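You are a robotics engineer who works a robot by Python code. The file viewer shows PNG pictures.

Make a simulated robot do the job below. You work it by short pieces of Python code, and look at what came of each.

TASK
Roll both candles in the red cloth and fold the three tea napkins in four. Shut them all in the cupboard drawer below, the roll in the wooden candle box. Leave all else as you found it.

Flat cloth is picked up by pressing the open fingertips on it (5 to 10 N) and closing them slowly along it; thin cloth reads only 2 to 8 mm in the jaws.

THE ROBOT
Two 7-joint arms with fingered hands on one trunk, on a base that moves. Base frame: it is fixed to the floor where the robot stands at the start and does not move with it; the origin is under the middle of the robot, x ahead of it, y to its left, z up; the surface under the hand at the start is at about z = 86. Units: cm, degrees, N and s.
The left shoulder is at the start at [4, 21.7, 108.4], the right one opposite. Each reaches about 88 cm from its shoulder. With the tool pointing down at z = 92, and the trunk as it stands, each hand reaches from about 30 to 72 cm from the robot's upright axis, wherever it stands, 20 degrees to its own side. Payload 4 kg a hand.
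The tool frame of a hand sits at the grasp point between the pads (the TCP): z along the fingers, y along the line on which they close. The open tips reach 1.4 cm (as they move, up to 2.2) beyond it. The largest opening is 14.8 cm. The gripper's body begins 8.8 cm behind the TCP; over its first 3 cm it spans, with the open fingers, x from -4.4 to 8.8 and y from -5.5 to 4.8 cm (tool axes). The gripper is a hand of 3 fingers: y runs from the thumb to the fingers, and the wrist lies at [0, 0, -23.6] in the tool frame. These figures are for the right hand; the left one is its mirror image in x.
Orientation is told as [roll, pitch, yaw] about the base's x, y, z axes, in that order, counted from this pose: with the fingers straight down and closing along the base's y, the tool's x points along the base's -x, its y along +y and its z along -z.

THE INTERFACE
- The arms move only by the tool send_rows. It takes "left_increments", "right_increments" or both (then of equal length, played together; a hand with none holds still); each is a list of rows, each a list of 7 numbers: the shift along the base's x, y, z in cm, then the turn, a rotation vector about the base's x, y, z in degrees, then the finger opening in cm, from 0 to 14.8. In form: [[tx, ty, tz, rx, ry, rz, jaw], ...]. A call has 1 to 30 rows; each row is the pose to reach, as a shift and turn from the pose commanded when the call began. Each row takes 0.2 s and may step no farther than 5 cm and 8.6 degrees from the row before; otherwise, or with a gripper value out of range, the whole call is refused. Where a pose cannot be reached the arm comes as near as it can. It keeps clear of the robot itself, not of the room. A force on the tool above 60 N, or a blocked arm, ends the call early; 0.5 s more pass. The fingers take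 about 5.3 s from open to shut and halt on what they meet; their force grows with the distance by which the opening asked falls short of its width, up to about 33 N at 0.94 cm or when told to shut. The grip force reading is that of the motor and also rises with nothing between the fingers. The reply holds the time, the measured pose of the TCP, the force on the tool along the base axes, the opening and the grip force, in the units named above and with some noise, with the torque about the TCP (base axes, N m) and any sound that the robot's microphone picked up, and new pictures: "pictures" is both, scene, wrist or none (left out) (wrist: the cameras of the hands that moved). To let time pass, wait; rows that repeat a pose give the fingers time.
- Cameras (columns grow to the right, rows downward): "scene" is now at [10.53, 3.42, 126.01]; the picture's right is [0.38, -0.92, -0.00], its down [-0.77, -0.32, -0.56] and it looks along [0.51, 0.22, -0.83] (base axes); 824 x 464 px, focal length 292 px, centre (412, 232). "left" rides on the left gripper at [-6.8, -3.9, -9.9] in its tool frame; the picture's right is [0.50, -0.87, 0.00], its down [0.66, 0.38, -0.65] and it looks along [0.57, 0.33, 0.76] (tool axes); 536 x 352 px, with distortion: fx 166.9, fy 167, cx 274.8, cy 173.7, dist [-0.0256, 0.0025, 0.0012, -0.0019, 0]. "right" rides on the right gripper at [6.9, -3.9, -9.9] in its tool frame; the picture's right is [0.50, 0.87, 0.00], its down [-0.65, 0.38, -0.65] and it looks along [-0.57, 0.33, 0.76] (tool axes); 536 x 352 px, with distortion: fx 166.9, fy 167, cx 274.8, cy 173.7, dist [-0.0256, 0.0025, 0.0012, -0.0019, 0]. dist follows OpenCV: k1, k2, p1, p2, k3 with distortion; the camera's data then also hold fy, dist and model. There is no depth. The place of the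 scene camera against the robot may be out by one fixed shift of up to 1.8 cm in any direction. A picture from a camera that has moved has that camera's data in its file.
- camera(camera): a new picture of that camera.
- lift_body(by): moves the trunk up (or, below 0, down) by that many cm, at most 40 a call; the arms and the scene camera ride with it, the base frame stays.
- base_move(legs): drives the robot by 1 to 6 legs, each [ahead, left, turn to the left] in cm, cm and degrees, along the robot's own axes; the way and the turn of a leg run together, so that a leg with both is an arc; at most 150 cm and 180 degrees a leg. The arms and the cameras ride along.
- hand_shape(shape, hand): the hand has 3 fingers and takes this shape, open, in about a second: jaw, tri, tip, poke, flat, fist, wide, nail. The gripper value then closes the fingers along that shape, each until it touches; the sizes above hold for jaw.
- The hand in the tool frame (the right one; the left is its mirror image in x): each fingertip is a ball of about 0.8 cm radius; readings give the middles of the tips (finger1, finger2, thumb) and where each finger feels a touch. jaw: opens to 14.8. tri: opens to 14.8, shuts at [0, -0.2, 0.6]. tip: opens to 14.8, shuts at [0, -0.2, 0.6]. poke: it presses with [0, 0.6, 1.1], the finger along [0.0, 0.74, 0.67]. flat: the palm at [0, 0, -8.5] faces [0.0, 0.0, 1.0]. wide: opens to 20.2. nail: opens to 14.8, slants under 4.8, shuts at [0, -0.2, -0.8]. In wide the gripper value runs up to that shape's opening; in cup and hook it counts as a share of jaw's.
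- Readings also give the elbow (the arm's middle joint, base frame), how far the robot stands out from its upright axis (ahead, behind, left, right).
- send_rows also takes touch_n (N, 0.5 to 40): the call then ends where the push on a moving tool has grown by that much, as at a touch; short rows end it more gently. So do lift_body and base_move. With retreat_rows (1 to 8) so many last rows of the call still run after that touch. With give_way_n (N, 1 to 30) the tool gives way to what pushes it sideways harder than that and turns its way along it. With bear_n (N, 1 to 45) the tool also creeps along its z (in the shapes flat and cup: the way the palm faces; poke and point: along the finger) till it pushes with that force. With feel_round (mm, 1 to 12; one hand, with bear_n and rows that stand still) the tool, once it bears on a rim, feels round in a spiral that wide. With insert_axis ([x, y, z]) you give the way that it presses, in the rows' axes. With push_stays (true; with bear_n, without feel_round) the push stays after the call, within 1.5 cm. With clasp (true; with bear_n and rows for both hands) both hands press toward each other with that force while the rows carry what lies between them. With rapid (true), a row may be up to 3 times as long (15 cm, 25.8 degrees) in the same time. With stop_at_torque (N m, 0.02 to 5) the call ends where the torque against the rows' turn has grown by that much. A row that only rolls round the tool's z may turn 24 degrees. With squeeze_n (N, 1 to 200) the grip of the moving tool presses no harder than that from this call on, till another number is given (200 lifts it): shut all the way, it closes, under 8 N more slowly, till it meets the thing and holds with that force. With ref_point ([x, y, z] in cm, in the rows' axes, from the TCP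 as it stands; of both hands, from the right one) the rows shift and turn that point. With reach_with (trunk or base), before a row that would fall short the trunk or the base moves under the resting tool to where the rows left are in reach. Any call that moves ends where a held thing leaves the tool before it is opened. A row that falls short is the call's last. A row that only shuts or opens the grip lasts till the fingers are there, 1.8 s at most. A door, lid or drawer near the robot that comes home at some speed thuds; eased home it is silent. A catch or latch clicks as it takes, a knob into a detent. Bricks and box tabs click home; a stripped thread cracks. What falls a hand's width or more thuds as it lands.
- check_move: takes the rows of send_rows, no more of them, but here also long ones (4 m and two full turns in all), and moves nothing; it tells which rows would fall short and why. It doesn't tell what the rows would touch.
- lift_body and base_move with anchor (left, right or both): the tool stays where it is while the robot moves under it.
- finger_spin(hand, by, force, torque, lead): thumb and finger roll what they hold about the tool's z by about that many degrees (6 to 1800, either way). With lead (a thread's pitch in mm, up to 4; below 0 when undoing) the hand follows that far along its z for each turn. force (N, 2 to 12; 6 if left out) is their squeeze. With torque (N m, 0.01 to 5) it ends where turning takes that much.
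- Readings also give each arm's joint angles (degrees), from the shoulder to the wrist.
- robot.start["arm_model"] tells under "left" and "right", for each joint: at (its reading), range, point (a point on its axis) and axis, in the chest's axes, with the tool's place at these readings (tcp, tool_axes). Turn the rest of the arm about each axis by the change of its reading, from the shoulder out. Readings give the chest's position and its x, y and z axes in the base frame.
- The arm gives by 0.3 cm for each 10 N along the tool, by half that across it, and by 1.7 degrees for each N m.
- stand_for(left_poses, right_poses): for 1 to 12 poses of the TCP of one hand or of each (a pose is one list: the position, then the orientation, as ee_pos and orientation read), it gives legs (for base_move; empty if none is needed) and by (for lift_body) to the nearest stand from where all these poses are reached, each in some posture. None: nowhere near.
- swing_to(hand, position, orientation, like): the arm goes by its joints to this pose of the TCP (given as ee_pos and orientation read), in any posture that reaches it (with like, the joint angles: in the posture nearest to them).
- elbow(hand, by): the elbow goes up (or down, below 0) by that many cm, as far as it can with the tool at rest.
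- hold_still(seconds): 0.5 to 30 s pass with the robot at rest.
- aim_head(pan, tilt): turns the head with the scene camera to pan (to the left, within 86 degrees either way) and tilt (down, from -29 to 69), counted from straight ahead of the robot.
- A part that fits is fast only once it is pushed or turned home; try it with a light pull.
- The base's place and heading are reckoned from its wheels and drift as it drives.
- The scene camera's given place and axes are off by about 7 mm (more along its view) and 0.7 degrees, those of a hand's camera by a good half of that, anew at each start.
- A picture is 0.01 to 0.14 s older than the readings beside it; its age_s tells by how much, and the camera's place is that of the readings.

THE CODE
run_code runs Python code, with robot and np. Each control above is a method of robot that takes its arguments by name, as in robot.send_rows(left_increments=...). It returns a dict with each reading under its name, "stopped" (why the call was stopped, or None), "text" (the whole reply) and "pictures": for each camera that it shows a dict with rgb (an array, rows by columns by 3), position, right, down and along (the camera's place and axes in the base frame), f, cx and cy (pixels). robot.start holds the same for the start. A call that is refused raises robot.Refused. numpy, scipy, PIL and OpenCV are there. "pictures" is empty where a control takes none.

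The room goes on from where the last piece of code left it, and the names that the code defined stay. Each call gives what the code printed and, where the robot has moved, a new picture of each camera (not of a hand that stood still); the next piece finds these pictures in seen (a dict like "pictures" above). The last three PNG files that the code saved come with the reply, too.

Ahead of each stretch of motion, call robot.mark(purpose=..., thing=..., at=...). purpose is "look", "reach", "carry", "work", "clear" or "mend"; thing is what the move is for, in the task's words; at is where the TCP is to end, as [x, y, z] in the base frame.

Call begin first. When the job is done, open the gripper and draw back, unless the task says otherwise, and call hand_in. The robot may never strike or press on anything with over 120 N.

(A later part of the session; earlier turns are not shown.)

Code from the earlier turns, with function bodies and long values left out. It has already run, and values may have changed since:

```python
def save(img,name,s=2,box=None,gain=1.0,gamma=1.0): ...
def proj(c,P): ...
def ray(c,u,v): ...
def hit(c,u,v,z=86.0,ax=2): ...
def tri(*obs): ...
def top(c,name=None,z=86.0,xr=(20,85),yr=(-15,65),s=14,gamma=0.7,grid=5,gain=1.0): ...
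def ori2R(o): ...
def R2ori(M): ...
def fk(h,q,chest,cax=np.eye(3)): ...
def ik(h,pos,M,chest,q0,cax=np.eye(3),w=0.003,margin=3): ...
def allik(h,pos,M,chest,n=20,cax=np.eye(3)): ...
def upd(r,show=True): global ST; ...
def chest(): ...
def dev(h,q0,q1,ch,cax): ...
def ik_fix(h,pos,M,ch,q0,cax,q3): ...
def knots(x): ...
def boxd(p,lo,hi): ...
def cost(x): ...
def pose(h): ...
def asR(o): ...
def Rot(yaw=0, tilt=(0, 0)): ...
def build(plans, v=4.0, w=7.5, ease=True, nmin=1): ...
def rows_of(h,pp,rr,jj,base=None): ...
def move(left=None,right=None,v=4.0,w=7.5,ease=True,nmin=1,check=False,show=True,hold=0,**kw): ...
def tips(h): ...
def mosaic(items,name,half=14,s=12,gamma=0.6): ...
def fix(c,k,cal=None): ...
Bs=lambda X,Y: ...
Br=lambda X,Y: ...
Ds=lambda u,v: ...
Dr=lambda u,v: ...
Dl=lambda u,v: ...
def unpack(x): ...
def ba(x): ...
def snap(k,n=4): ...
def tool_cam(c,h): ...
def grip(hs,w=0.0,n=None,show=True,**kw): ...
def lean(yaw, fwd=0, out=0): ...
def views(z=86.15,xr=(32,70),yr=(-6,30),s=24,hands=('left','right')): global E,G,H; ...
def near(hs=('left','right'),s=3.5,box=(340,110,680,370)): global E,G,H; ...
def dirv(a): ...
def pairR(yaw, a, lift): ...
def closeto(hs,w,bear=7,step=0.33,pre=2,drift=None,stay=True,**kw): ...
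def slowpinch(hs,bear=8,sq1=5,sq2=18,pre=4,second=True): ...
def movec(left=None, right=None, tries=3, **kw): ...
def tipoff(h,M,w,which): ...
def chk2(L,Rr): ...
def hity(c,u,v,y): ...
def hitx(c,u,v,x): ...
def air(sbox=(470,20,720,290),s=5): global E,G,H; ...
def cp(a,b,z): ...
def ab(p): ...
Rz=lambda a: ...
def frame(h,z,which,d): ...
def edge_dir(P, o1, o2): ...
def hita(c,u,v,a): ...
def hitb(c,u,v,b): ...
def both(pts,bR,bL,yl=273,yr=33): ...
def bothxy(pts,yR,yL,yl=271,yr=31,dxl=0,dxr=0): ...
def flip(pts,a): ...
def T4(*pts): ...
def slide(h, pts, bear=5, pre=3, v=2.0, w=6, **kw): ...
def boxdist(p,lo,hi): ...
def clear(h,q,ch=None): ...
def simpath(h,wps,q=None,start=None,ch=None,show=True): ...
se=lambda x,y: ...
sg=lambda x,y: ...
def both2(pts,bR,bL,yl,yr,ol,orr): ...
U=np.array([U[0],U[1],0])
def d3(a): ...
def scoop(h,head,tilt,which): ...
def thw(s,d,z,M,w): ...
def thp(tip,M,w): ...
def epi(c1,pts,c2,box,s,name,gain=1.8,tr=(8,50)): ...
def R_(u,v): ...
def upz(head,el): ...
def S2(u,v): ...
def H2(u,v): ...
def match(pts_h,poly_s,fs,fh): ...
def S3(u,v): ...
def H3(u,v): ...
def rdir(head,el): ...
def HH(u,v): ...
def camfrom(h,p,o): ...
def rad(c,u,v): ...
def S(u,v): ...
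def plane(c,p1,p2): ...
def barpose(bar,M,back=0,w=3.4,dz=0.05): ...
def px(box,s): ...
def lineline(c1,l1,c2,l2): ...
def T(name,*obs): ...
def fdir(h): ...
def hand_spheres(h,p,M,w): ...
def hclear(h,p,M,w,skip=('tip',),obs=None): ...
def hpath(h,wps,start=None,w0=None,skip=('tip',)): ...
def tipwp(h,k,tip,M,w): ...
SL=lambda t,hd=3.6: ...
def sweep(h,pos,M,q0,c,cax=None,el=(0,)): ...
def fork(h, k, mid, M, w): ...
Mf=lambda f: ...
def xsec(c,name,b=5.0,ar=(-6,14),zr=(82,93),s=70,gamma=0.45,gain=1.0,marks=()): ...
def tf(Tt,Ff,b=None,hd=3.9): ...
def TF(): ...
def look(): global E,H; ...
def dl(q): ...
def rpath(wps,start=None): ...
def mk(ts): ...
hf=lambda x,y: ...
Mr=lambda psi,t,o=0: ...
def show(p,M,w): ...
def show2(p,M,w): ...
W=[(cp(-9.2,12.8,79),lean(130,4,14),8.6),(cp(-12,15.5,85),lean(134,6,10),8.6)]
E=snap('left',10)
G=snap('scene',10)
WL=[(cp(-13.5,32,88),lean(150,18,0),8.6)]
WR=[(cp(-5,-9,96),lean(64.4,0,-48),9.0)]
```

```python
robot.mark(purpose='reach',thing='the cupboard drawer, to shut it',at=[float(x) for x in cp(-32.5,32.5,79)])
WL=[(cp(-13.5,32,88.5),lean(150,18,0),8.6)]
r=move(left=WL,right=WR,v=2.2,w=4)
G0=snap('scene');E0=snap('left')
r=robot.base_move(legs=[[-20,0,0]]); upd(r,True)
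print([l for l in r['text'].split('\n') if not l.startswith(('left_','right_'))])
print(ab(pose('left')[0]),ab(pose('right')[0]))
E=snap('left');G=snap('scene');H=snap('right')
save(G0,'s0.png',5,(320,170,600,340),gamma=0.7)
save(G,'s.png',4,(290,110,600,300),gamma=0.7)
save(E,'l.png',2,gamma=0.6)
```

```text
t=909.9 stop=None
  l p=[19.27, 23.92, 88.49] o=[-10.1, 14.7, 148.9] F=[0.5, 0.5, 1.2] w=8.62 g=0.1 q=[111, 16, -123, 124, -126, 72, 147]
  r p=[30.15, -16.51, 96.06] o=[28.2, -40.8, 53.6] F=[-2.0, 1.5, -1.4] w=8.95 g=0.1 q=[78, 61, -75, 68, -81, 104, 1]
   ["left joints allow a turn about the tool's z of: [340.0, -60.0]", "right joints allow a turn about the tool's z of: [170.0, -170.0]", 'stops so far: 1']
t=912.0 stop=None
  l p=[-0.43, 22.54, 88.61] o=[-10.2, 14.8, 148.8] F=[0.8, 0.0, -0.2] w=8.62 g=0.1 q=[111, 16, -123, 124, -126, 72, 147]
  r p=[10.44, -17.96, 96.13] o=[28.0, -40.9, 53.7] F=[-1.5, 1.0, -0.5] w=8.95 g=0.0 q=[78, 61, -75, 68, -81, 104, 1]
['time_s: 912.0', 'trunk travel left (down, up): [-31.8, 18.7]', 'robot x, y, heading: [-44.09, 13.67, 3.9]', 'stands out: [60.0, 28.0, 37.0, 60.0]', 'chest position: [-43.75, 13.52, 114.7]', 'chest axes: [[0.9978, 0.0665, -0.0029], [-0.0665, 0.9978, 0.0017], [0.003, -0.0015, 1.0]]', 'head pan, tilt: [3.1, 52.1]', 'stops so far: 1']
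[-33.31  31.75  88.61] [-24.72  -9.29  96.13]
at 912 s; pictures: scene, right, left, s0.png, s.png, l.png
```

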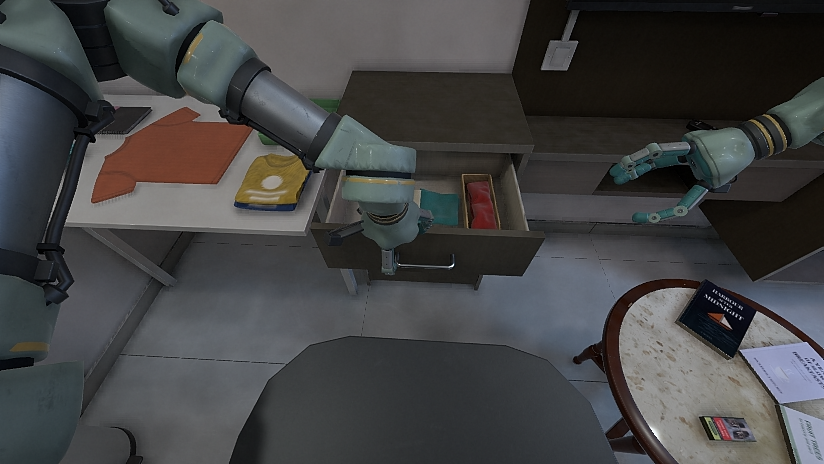

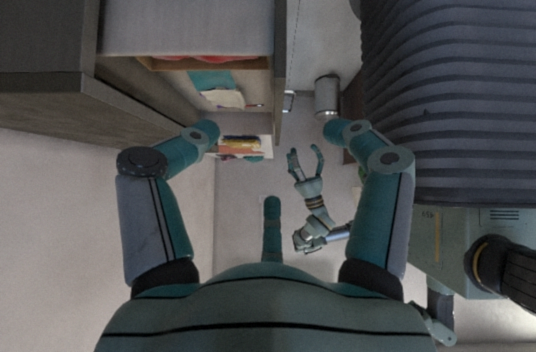

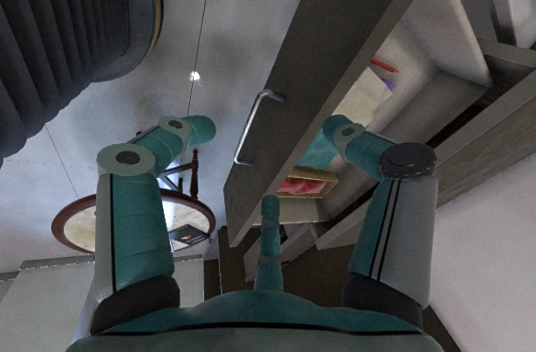

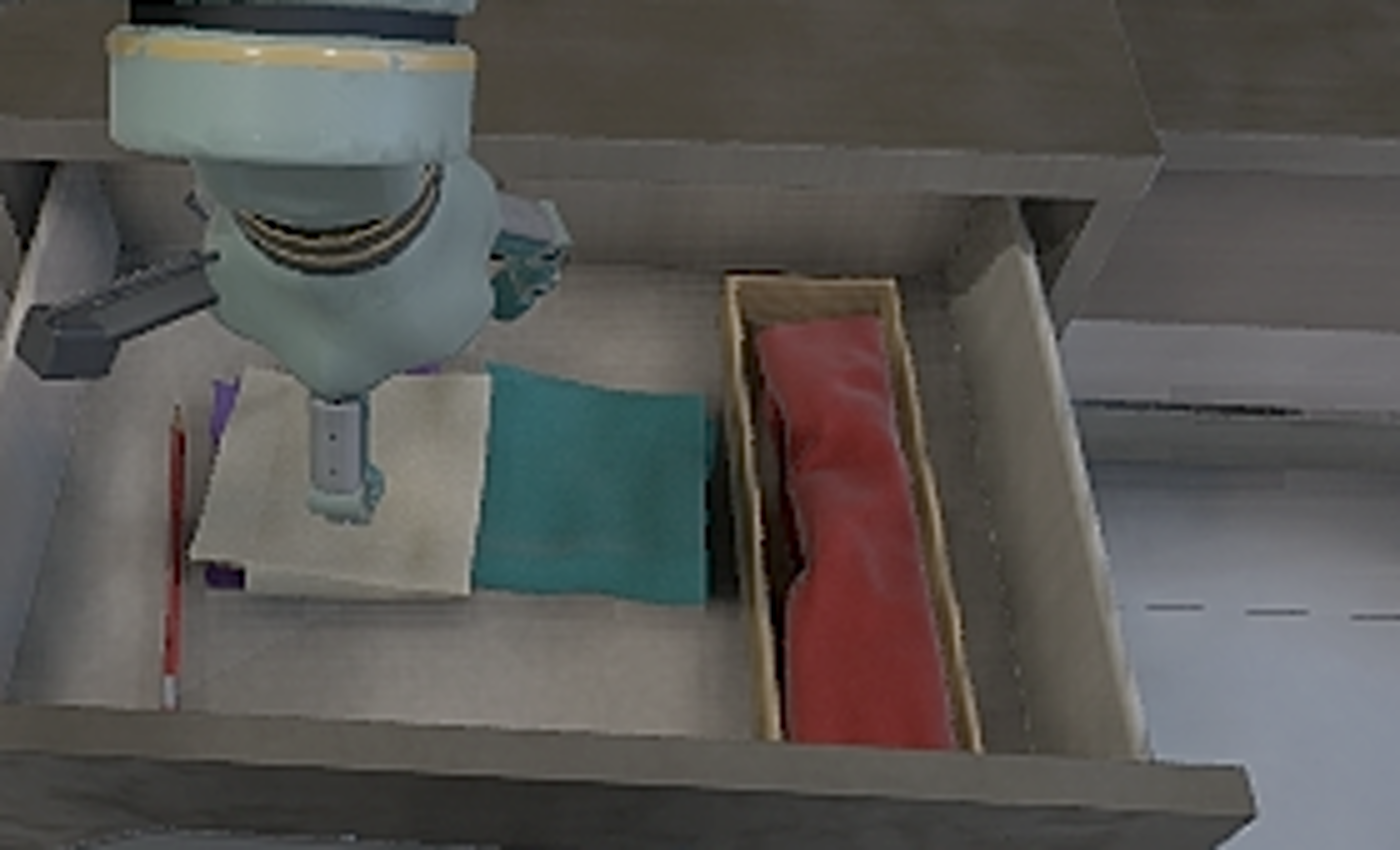

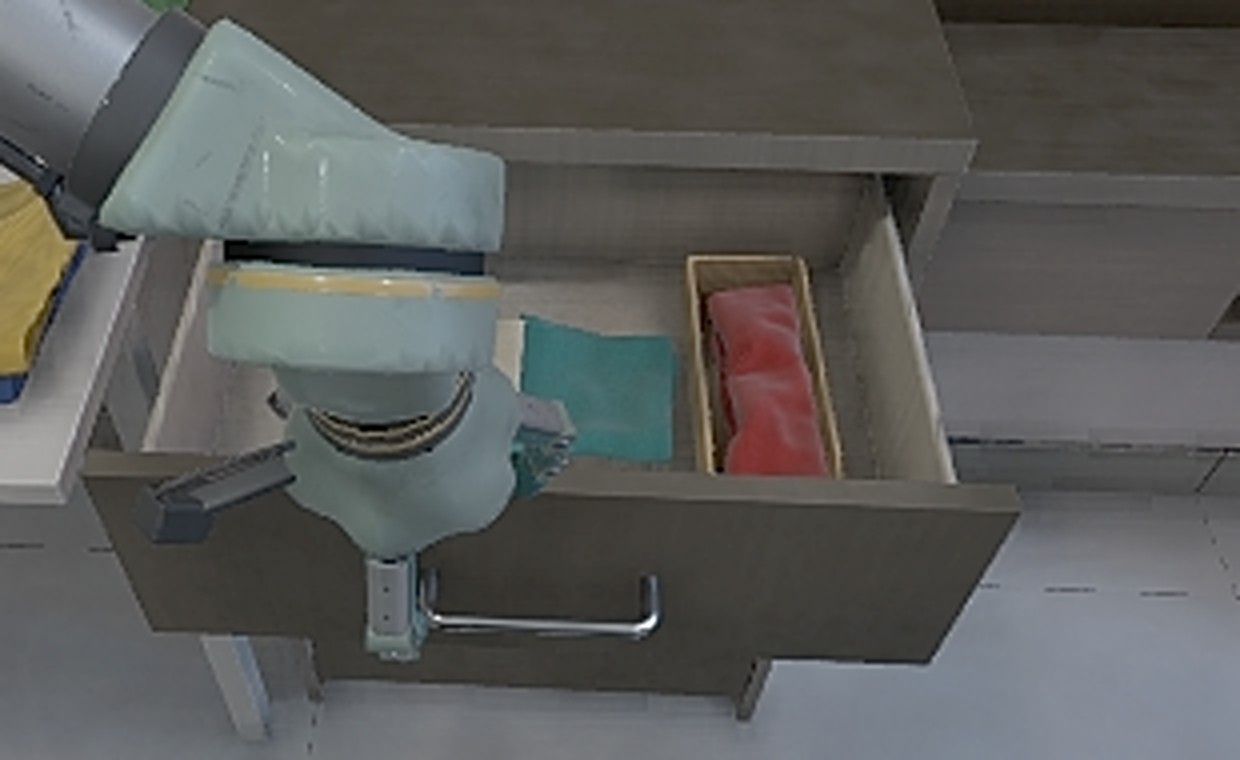

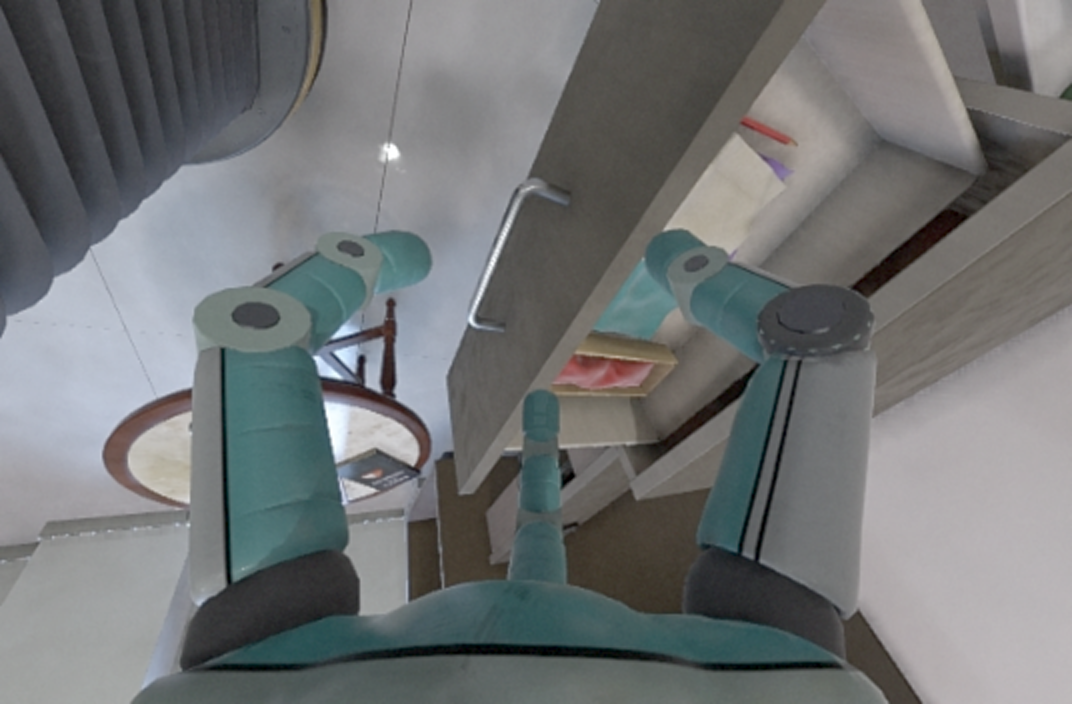

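```python
for uv in [(458/2,492/2),(560/2,346/2),(690/2,157/2),(795/2,10/2)]: print('front edge',ab(hit(E,*uv,82.8)))
for uv in [(290+1018/4,110+513/4),(290+84/4,110+476/4)]: print('scene',ab(hit(G,*uv,82.8)))
for uv in [(290+975/4,110+141/4),(290+500/4,110+129/4)]: print('scene slab',ab(hit(G,*uv,86.1)))
ax=np.array([np.cos(np.radians(4)),np.sin(np.radians(4)),0]); print(np.degrees(np.arctan2(U[1],U[0])))
W=[(cp(-32.6,31.8,82),lean(153,20,0),8.6),(cp(-31.6,31.8,78.8),lean(154,21,0),8.6),(cp(-29.5,31.8,78.6),lean(154,22,0),8.6),(cp(-16,31.8,78.2),lean(154,28,0),8.6),(cp(-4.5,31.8,77.8),lean(154,34,0),8.6),(cp(-2.5,31.8,77.8),lean(154,34,0),8.6)]
simpath('left',W)
for p_,M_,w_ in W:
    print([ (n,ab(c_).round(1).tolist()) for n,c_,rr in hand_spheres('left',p_,M_,w_) if n in ('f2 tip','th tip','f1 tip','f2 kn')])
r=move(left=W,v=2.2,w=4,check=True)
save(H,'r.png',5,(100,20,350,180),gamma=0.7)
```

```text
front edge [-27.23   2.26  82.8 ]
front edge [-26.98  25.98  82.8 ]
front edge [-26.93  39.04  82.8 ]
front edge [-26.73  44.83  82.8 ]
scene [-26.62   0.98  82.8 ]
scene [-27.44  51.19  82.8 ]
scene slab [ 1.01 -0.62 86.1 ]
scene slab [ 0.4  30.23 86.1 ]
3.2
l [ 0.3 22.6 82. ] q [ 102.   15. -128.  120. -140.   72.  155.] err 0.00 elb [ -7.  45. 121.] wr [ -8.  22. 104.] clear 19.9
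l [ 1.3 22.7 78.8] q [  98.   14. -129.  117. -144.   71.  157.] err 0.00 elb [ -6.  44. 118.] wr [ -7.  22. 101.] clear 16.9
l [ 3.4 22.8 78.6] q [  98.   14. -129.  113. -143.   69.  155.] err 0.00 elb [ -6.  44. 118.] wr [ -5.  22. 100.] clear 15.5
l [16.8 23.6 78.2] q [  94.   11. -128.   86. -133.   57.  139.] err 0.00 elb [ -6.  42. 115.] wr [ 6. 23. 99.] clear 11.4
l [28.3 24.2 77.8] q [  85.    3. -124.   51. -120.   47.  116.] err 0.00 elb [ -5.  37. 110.] wr [15. 23. 97.] clear 11.4
l [30.3 24.3 77.8] q [  82.    0. -121.   40. -114.   47.  105.] err 0.00 elb [ -6.  35. 108.] wr [17. 24. 97.] clear 14.5
[('f1 tip', [-37.2, 31.8, 79.7]), ('f2 tip', [-30.0, 27.4, 82.3]), ('f2 kn', [-30.6, 25.8, 86.6]), ('th tip', [-30.0, 36.2, 82.3])]
[('f1 tip', [-36.2, 31.7, 76.4]), ('f2 tip', [-29.0, 27.4, 79.2]), ('f2 kn', [-29.6, 25.9, 83.4]), ('th tip', [-29.1, 36.2, 79.1])]
[('f1 tip', [-34.0, 31.7, 76.1]), ('f2 tip', [-26.8, 27.4, 79.0]), ('f2 kn', [-27.6, 25.9, 83.3]), ('th tip', [-27.0, 36.2, 79.0])]
[('f1 tip', [-20.2, 31.7, 75.3]), ('f2 tip', [-13.4, 27.4, 78.9]), ('f2 kn', [-14.6, 25.9, 83.0]), ('th tip', [-13.5, 36.2, 78.8])]
[('f1 tip', [-8.4, 31.7, 74.4]), ('f2 tip', [-2.0, 27.4, 78.8]), ('f2 kn', [-3.6, 25.9, 82.8]), ('th tip', [-2.1, 36.2, 78.7])]
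[('f1 tip', [-6.4, 31.7, 74.4]), ('f2 tip', [0.0, 27.4, 78.8]), ('f2 kn', [-1.6, 25.9, 82.8]), ('th tip', [-0.1, 36.2, 78.7])]
20 rows: every row is in reach
left fingertips at the last pose, as now bent (base frame): [[26.6, 24.0, 74.3], [33.2, 20.0, 78.7], [32.6, 28.9, 78.6]]
at 912 s; pictures: scene, r.png
```

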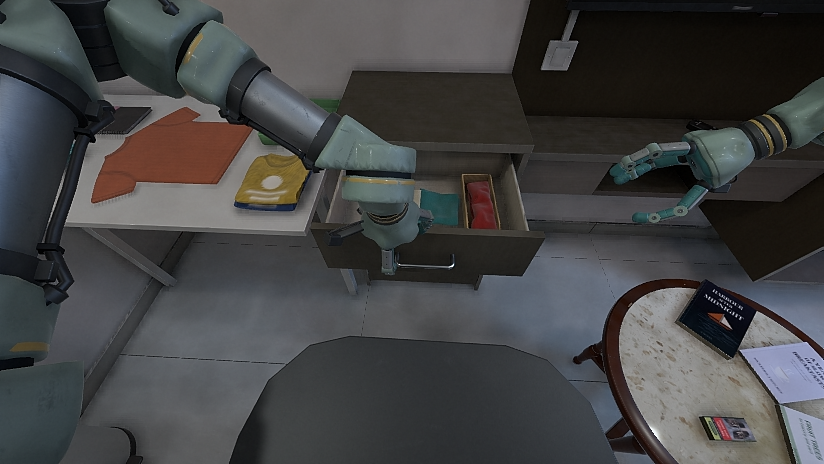

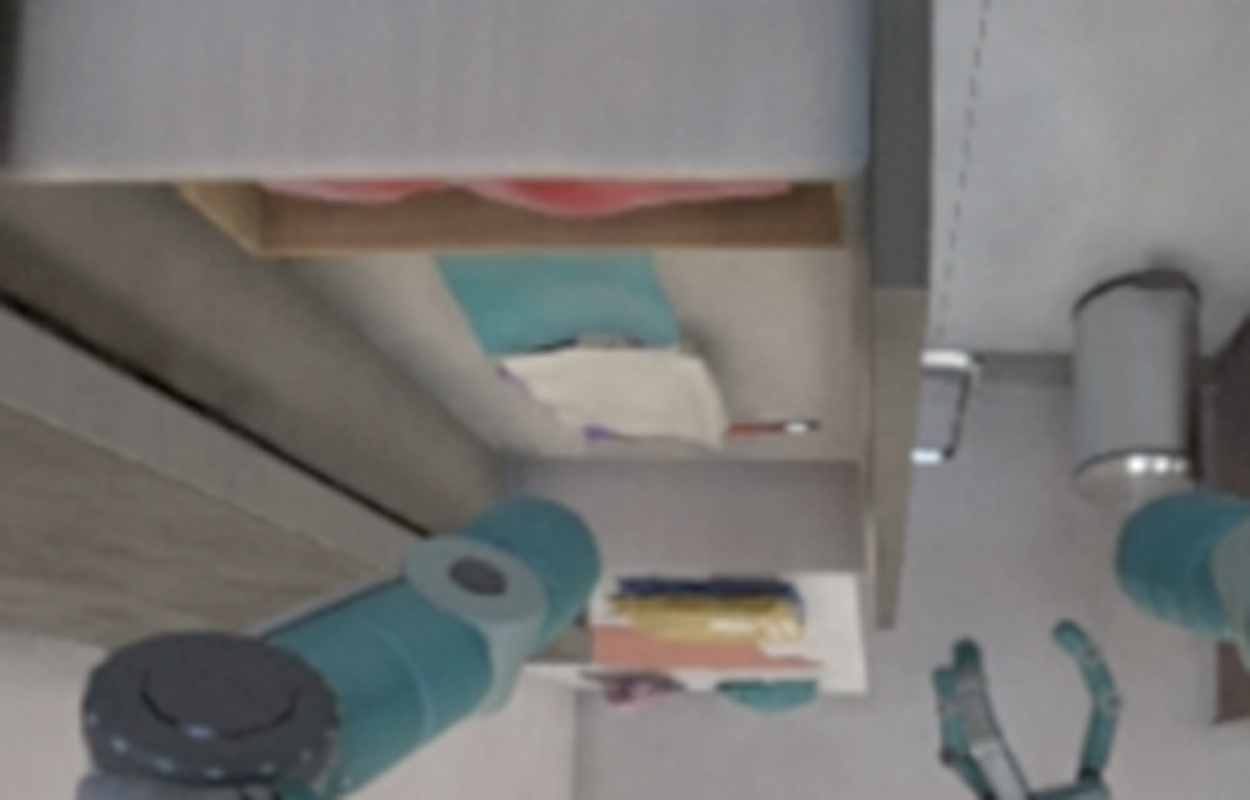

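```python
r=move(left=[(cp(-32.6,31.8,82),lean(153,20,0),8.6),(cp(-31.0,31.8,78.8),lean(154,21,0),8.6)],v=2.2,w=4)
robot.mark(purpose='work',thing='the cupboard drawer, pushing it shut',at=[float(x) for x in cp(-2.8,32.2,77.8)])
r=move(left=[(cp(-29.5,31.8,78.7),lean(154,22,0),8.6),(cp(-16,32.0,78.2),lean(154,28,0),8.6),(cp(-5.2,32.2,77.8),lean(154,34,0),8.6)],v=1.3,w=3)
print(ab(pose('left')[0]),[ab(t) for t in tips('left')],[l for l in r['text'].split('\n') if l.startswith('left_')])
E=snap('left');G=snap('scene');H=snap('right')
save(G,'s.png',4,(290,90,600,280),gamma=0.7)
save(E,'l.png',2,gamma=0.6)
save(H,'r.png',4,(40,0,300,200),gamma=0.7)
```

```text
t=913.9 stop=None
  l p=[1.97, 22.77, 78.75] o=[-10.6, 18.1, 152.4] F=[0.4, 0.4, 0.6] w=8.62 g=0.0 q=[94, 16, -124, 116, -146, 77, 151]
  r p=[10.6, -17.91, 96.01] o=[28.2, -40.8, 53.6] F=[-1.4, 1.2, -1.5] w=8.95 g=0.0 q=[78, 61, -75, 68, -81, 104, 1]
   ["left joints allow a turn about the tool's z of: [350.0, -50.0]", 'stops so far: 1']
t=918.7 stop=None
  l p=[27.66, 24.56, 77.73] o=[-18.1, 29.1, 149.3] F=[-1.4, -0.1, 0.2] w=8.59 g=0.0 q=[84, 7, -118, 57, -129, 52, 118]
  r p=[10.61, -17.93, 96.01] o=[28.2, -40.8, 53.6] F=[-1.3, 1.1, -0.9] w=8.95 g=0.0 q=[78, 61, -75, 68, -81, 104, 1]
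   ["left joints allow a turn about the tool's z of: [300.0, -80.0]", 'stops so far: 1']
[-5.15 32.2  77.73] [array([-9.08, 32.09, 74.37]), array([-2.69, 27.78, 78.65]), array([-2.82, 36.6 , 78.59])] ['left_ee_pos: [27.66, 24.56, 77.73]', 'left_orientation: [-18.1, 29.1, 149.3]', 'left_ft_force: [-1.4, -0.1, 0.2]', 'left_wrist_torque: [-0.07, 0.11, 0.03]', 'left_width: 8.59', 'left_gripper_force: 0.0', 'left_shape: jaw', 'left_fingertips: [[-4.43, 2.6, 0.6], [4.38, 2.61, 0.6], [-0.04, -5.03, 0.58]]', 'left_touch: [-, -, [0.45, -5.52, 1.42]]', 'left_joint angles: [84.5, 7.0, -118.2, 57.9, -129.1, 52.3, 118.3]', 'left_elbow: [-5.5, 39.8, 109.9]']
at 919 s; pictures: scene, left, s.png, l.png, r.png
```

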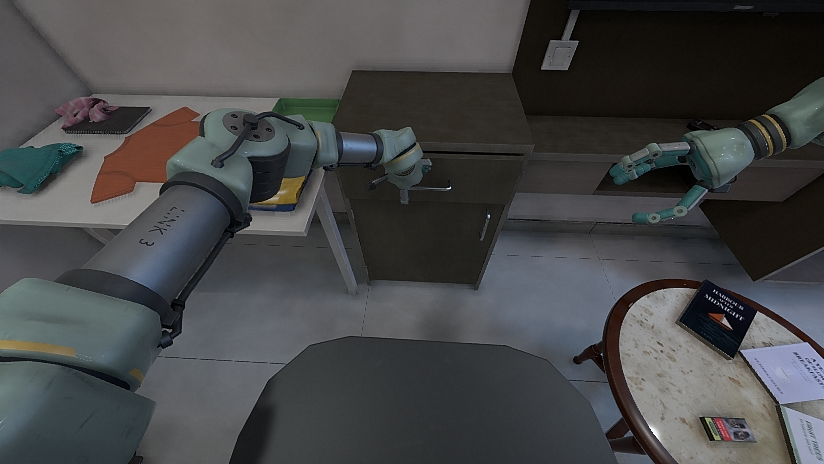

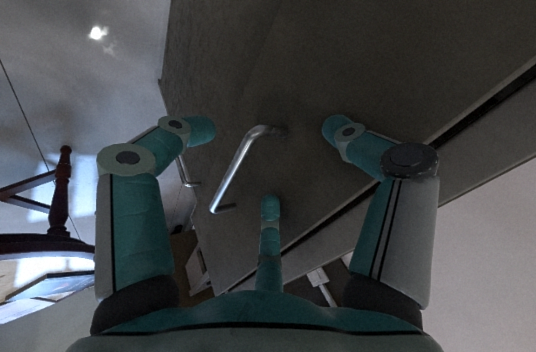

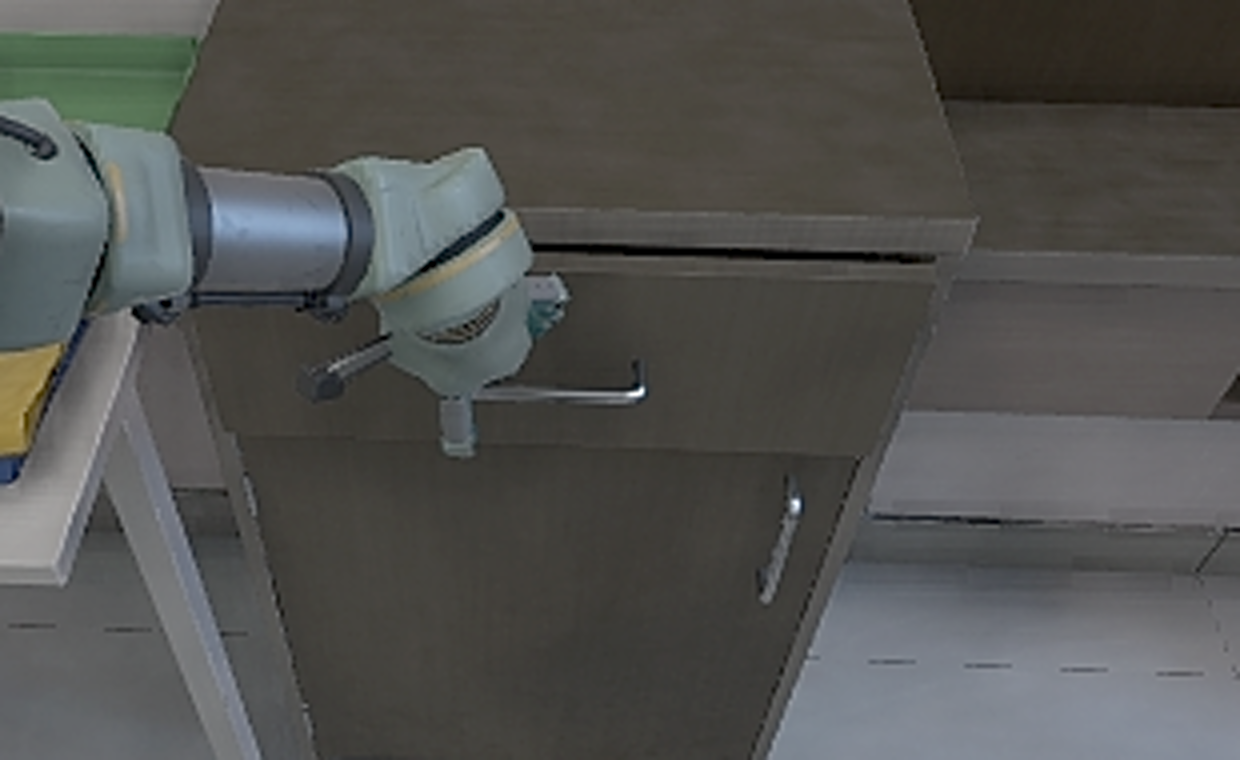

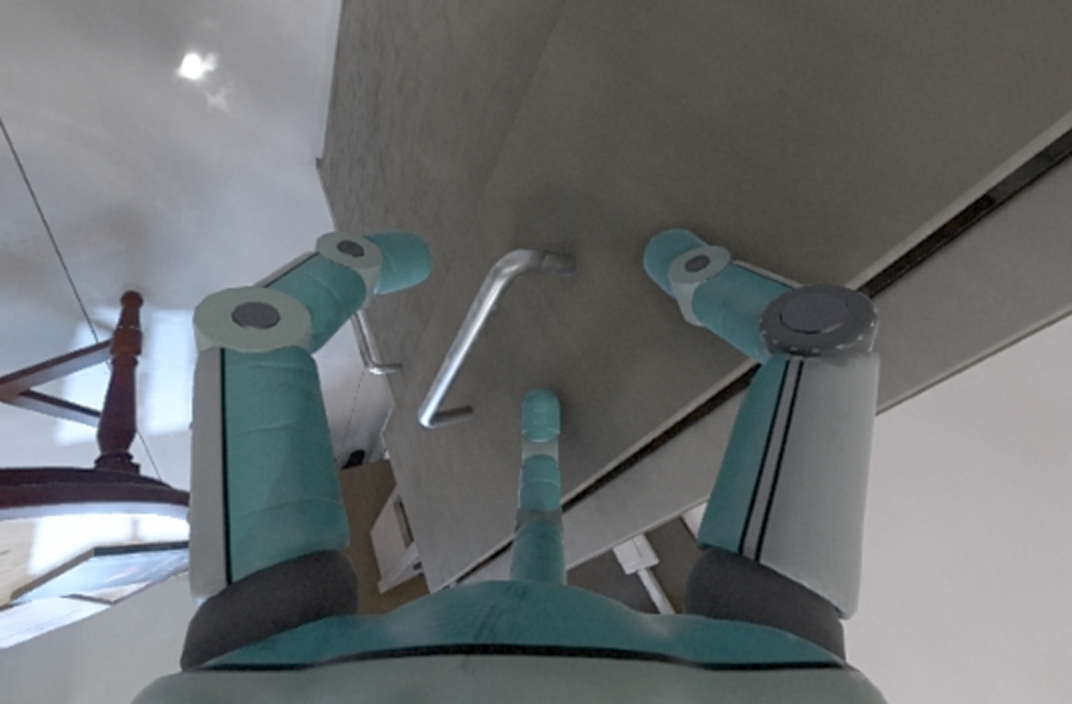

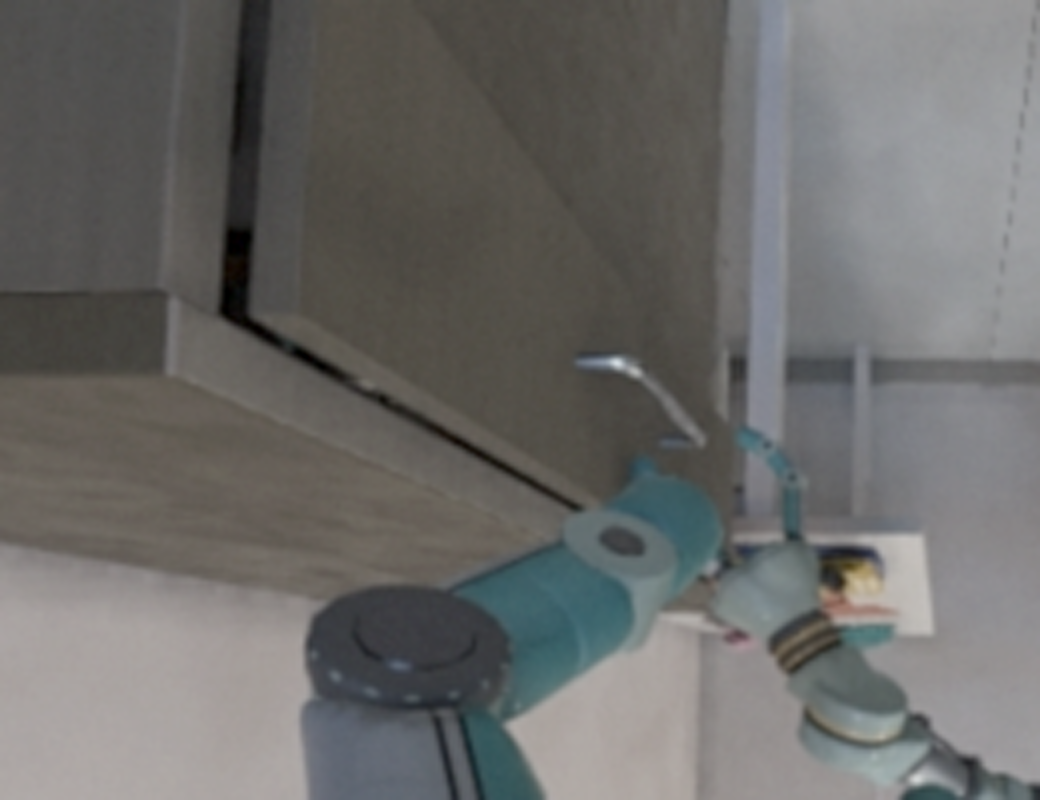

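```python
r=move(left=[(cp(-1.4,32.25,77.8),lean(154,35,0),8.6)],v=0.25,w=2,ease=False,touch_n=7)
print(ab(pose('left')[0]),[ab(t) for t in tips('left')],[l for l in r['text'].split('\n') if l.startswith('left_')])
E=snap('left');G=snap('scene');H=snap('right')
save(G,'s.png',4,(290,90,600,280),gamma=0.7)
save(E,'l.png',2,gamma=0.6)
save(H,'r.png',4,(40,0,300,200),gamma=0.7)
```

```text
t=922.1 stop=stopped in row 14 (left hand): the force on the tool changed by as much as was asked; the commanded pose now lies on the row's line, as far along as the tool got
  l p=[30.32, 24.72, 77.7] o=[-18.6, 29.8, 149.7] F=[-2.6, -0.1, -0.1] w=8.57 g=0.0 q=[81, 3, -116, 46, -123, 50, 110]
  r p=[10.62, -17.93, 96.0] o=[28.2, -40.8, 53.6] F=[-2.2, 0.8, -1.0] w=8.95 g=0.0 q=[78, 61, -75, 68, -81, 104, 1]
   ["left joints allow a turn about the tool's z of: [280.0, -80.0]", 'heard: thud', 'stops so far: 1', "stopped in row 14 (left hand): the force on the tool changed by as much as was asked; the commanded pose now lies on the row's line, as far along as the tool got"]
[-2.49 32.21 77.7 ] [array([-6.37, 32.06, 74.29]), array([ 0.  , 27.82, 78.66]), array([-0.21, 36.65, 78.6 ])] ['left_ee_pos: [30.32, 24.72, 77.7]', 'left_orientation: [-18.6, 29.8, 149.7]', 'left_ft_force: [-2.6, -0.1, -0.1]', 'left_wrist_torque: [0.0, 0.22, 0.2]', 'left_width: 8.57', 'left_gripper_force: 0.0', 'left_shape: jaw', 'left_fingertips: [[-4.43, 2.6, 0.6], [4.38, 2.61, 0.6], [-0.04, -5.03, 0.58]]', 'left_touch: [-, -, [0.5, -5.48, 1.35]]', 'left_joint angles: [81.9, 3.3, -116.0, 46.0, -123.9, 50.2, 110.0]', 'left_elbow: [-5.5, 37.4, 108.3]']
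at 922 s; pictures: scene, left, s.png, l.png, r.png
```

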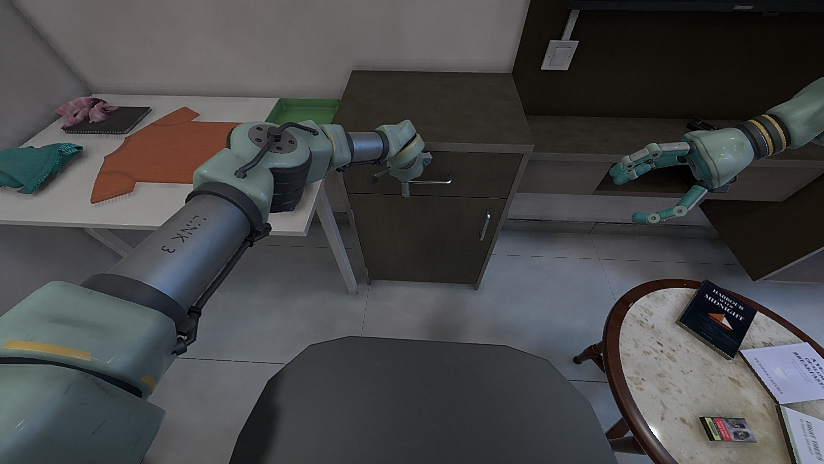

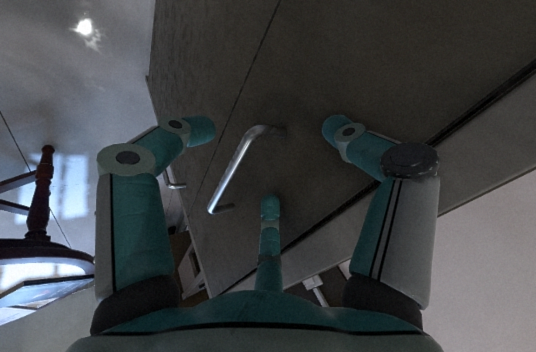

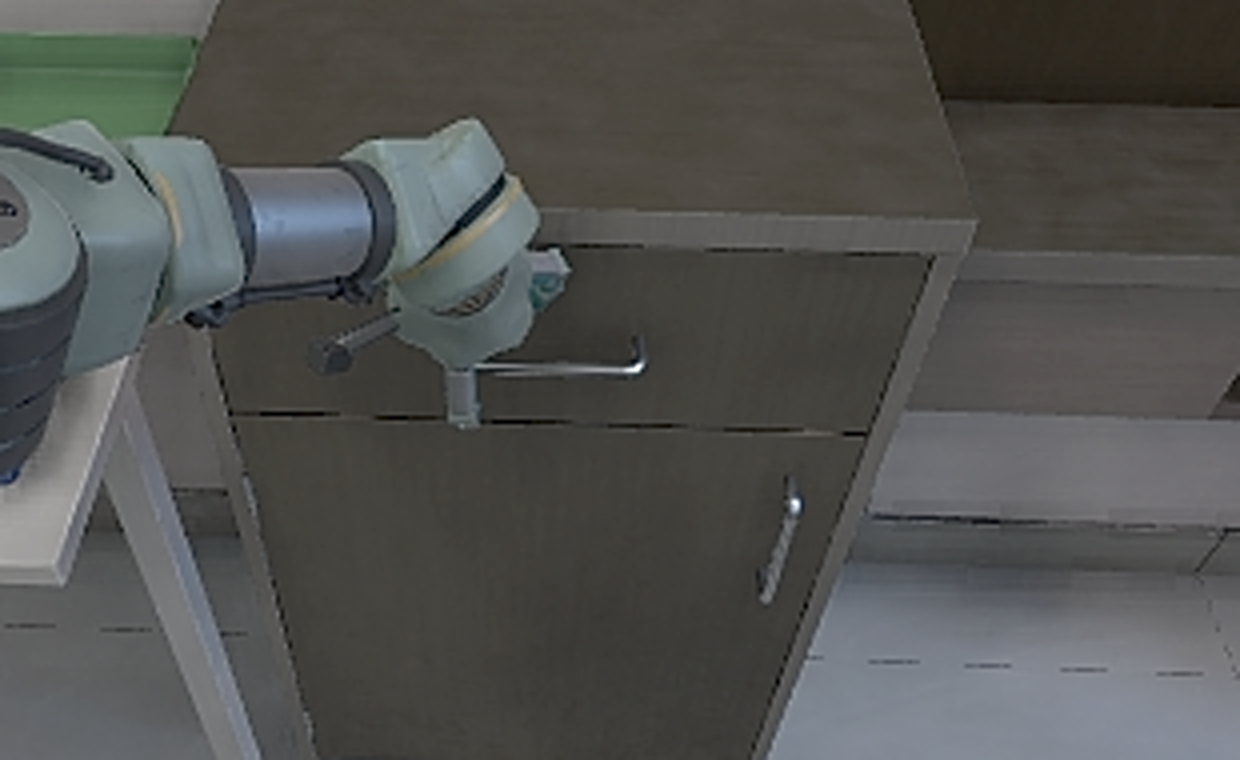

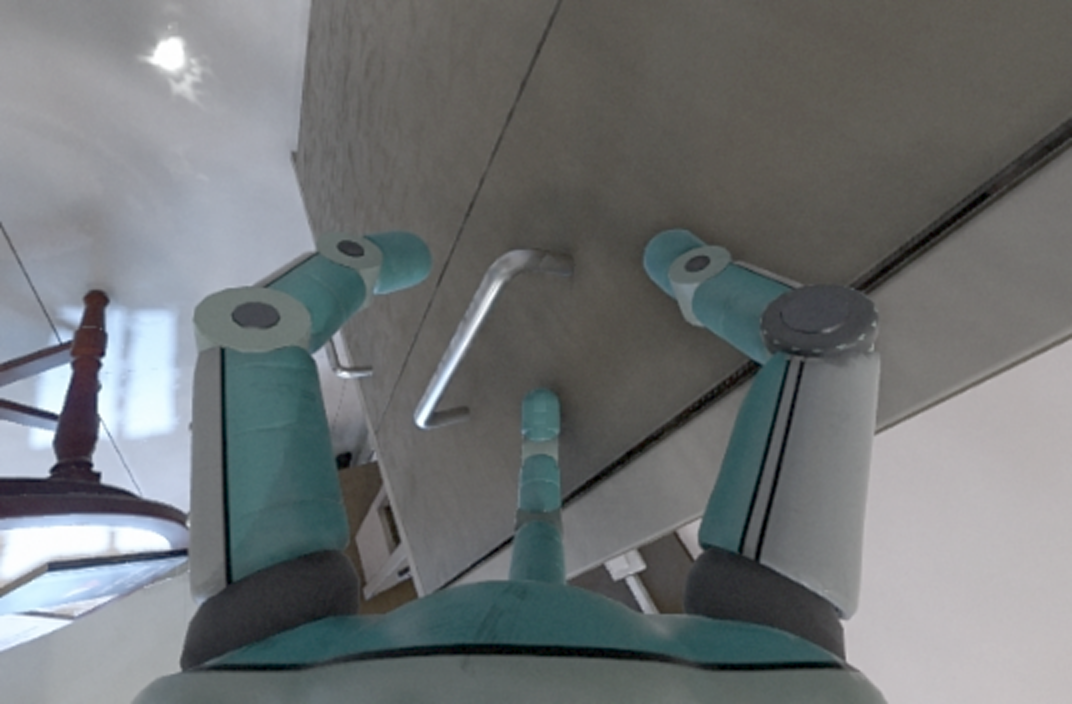

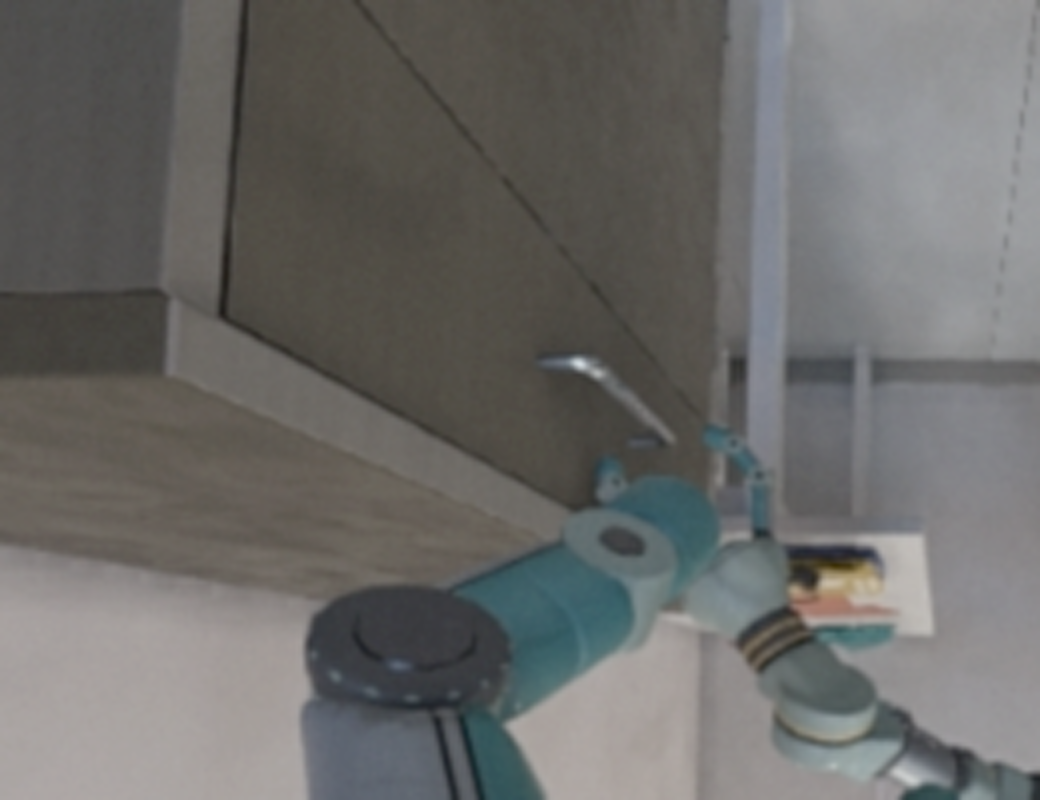

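```python
robot.mark(purpose='clear',thing='the shut cupboard drawer',at=[float(x) for x in cp(-24,34,85)])
W=[(cp(-9,32.4,78.8),lean(153,30,0),9.2),(cp(-24,34,85),lean(148,17,0),11)]
simpath('left',W)
rc=move(left=W,v=2.5,w=4,check=True)
if 'every row is in reach' in rc['text']:
    r=move(left=W,v=2.5,w=4)
E=snap('left');G=snap('scene');H=snap('right')
save(G,'s.png',2,gamma=0.7)
save(H,'r.png',4,(40,0,300,200),gamma=0.7)
save(robot.start['pictures']['scene'],'s0.png',2,gamma=0.7)
```

```text
l [23.8 24.5 78.8] q [  88.   10. -119.   68. -129.   57.  119.] err 0.00 elb [ -6.  42. 112.] wr [12. 24. 99.] clear 13.6
l [ 8.7 25.3 85. ] q [ 101.   21. -120.  103. -123.   70.  123.] err 0.00 elb [ -8.  48. 120.] wr [  2.  25. 108.] clear 14.0
11 rows: every row is in reach
left fingertips at the last pose, as now bent (base frame): [[4.0, 25.5, 83.0], [11.1, 20.7, 85.2], [11.5, 29.6, 85.4]]
t=924.8 stop=None
  l p=[8.69, 25.25, 85.08] o=[-9.9, 14.1, 146.1] F=[0.6, 0.2, 0.8] w=10.87 g=0.0 q=[101, 20, -120, 104, -124, 70, 123]
  r p=[10.61, -17.93, 95.99] o=[28.2, -40.8, 53.6] F=[-1.8, 1.1, -1.4] w=8.95 g=0.2 q=[78, 61, -75, 67, -81, 104, 1]
   ["left joints allow a turn about the tool's z of: [310.0, -80.0]", 'stops so far: 1']
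at 925 s; pictures: scene, left, s.png, r.png, s0.png
```

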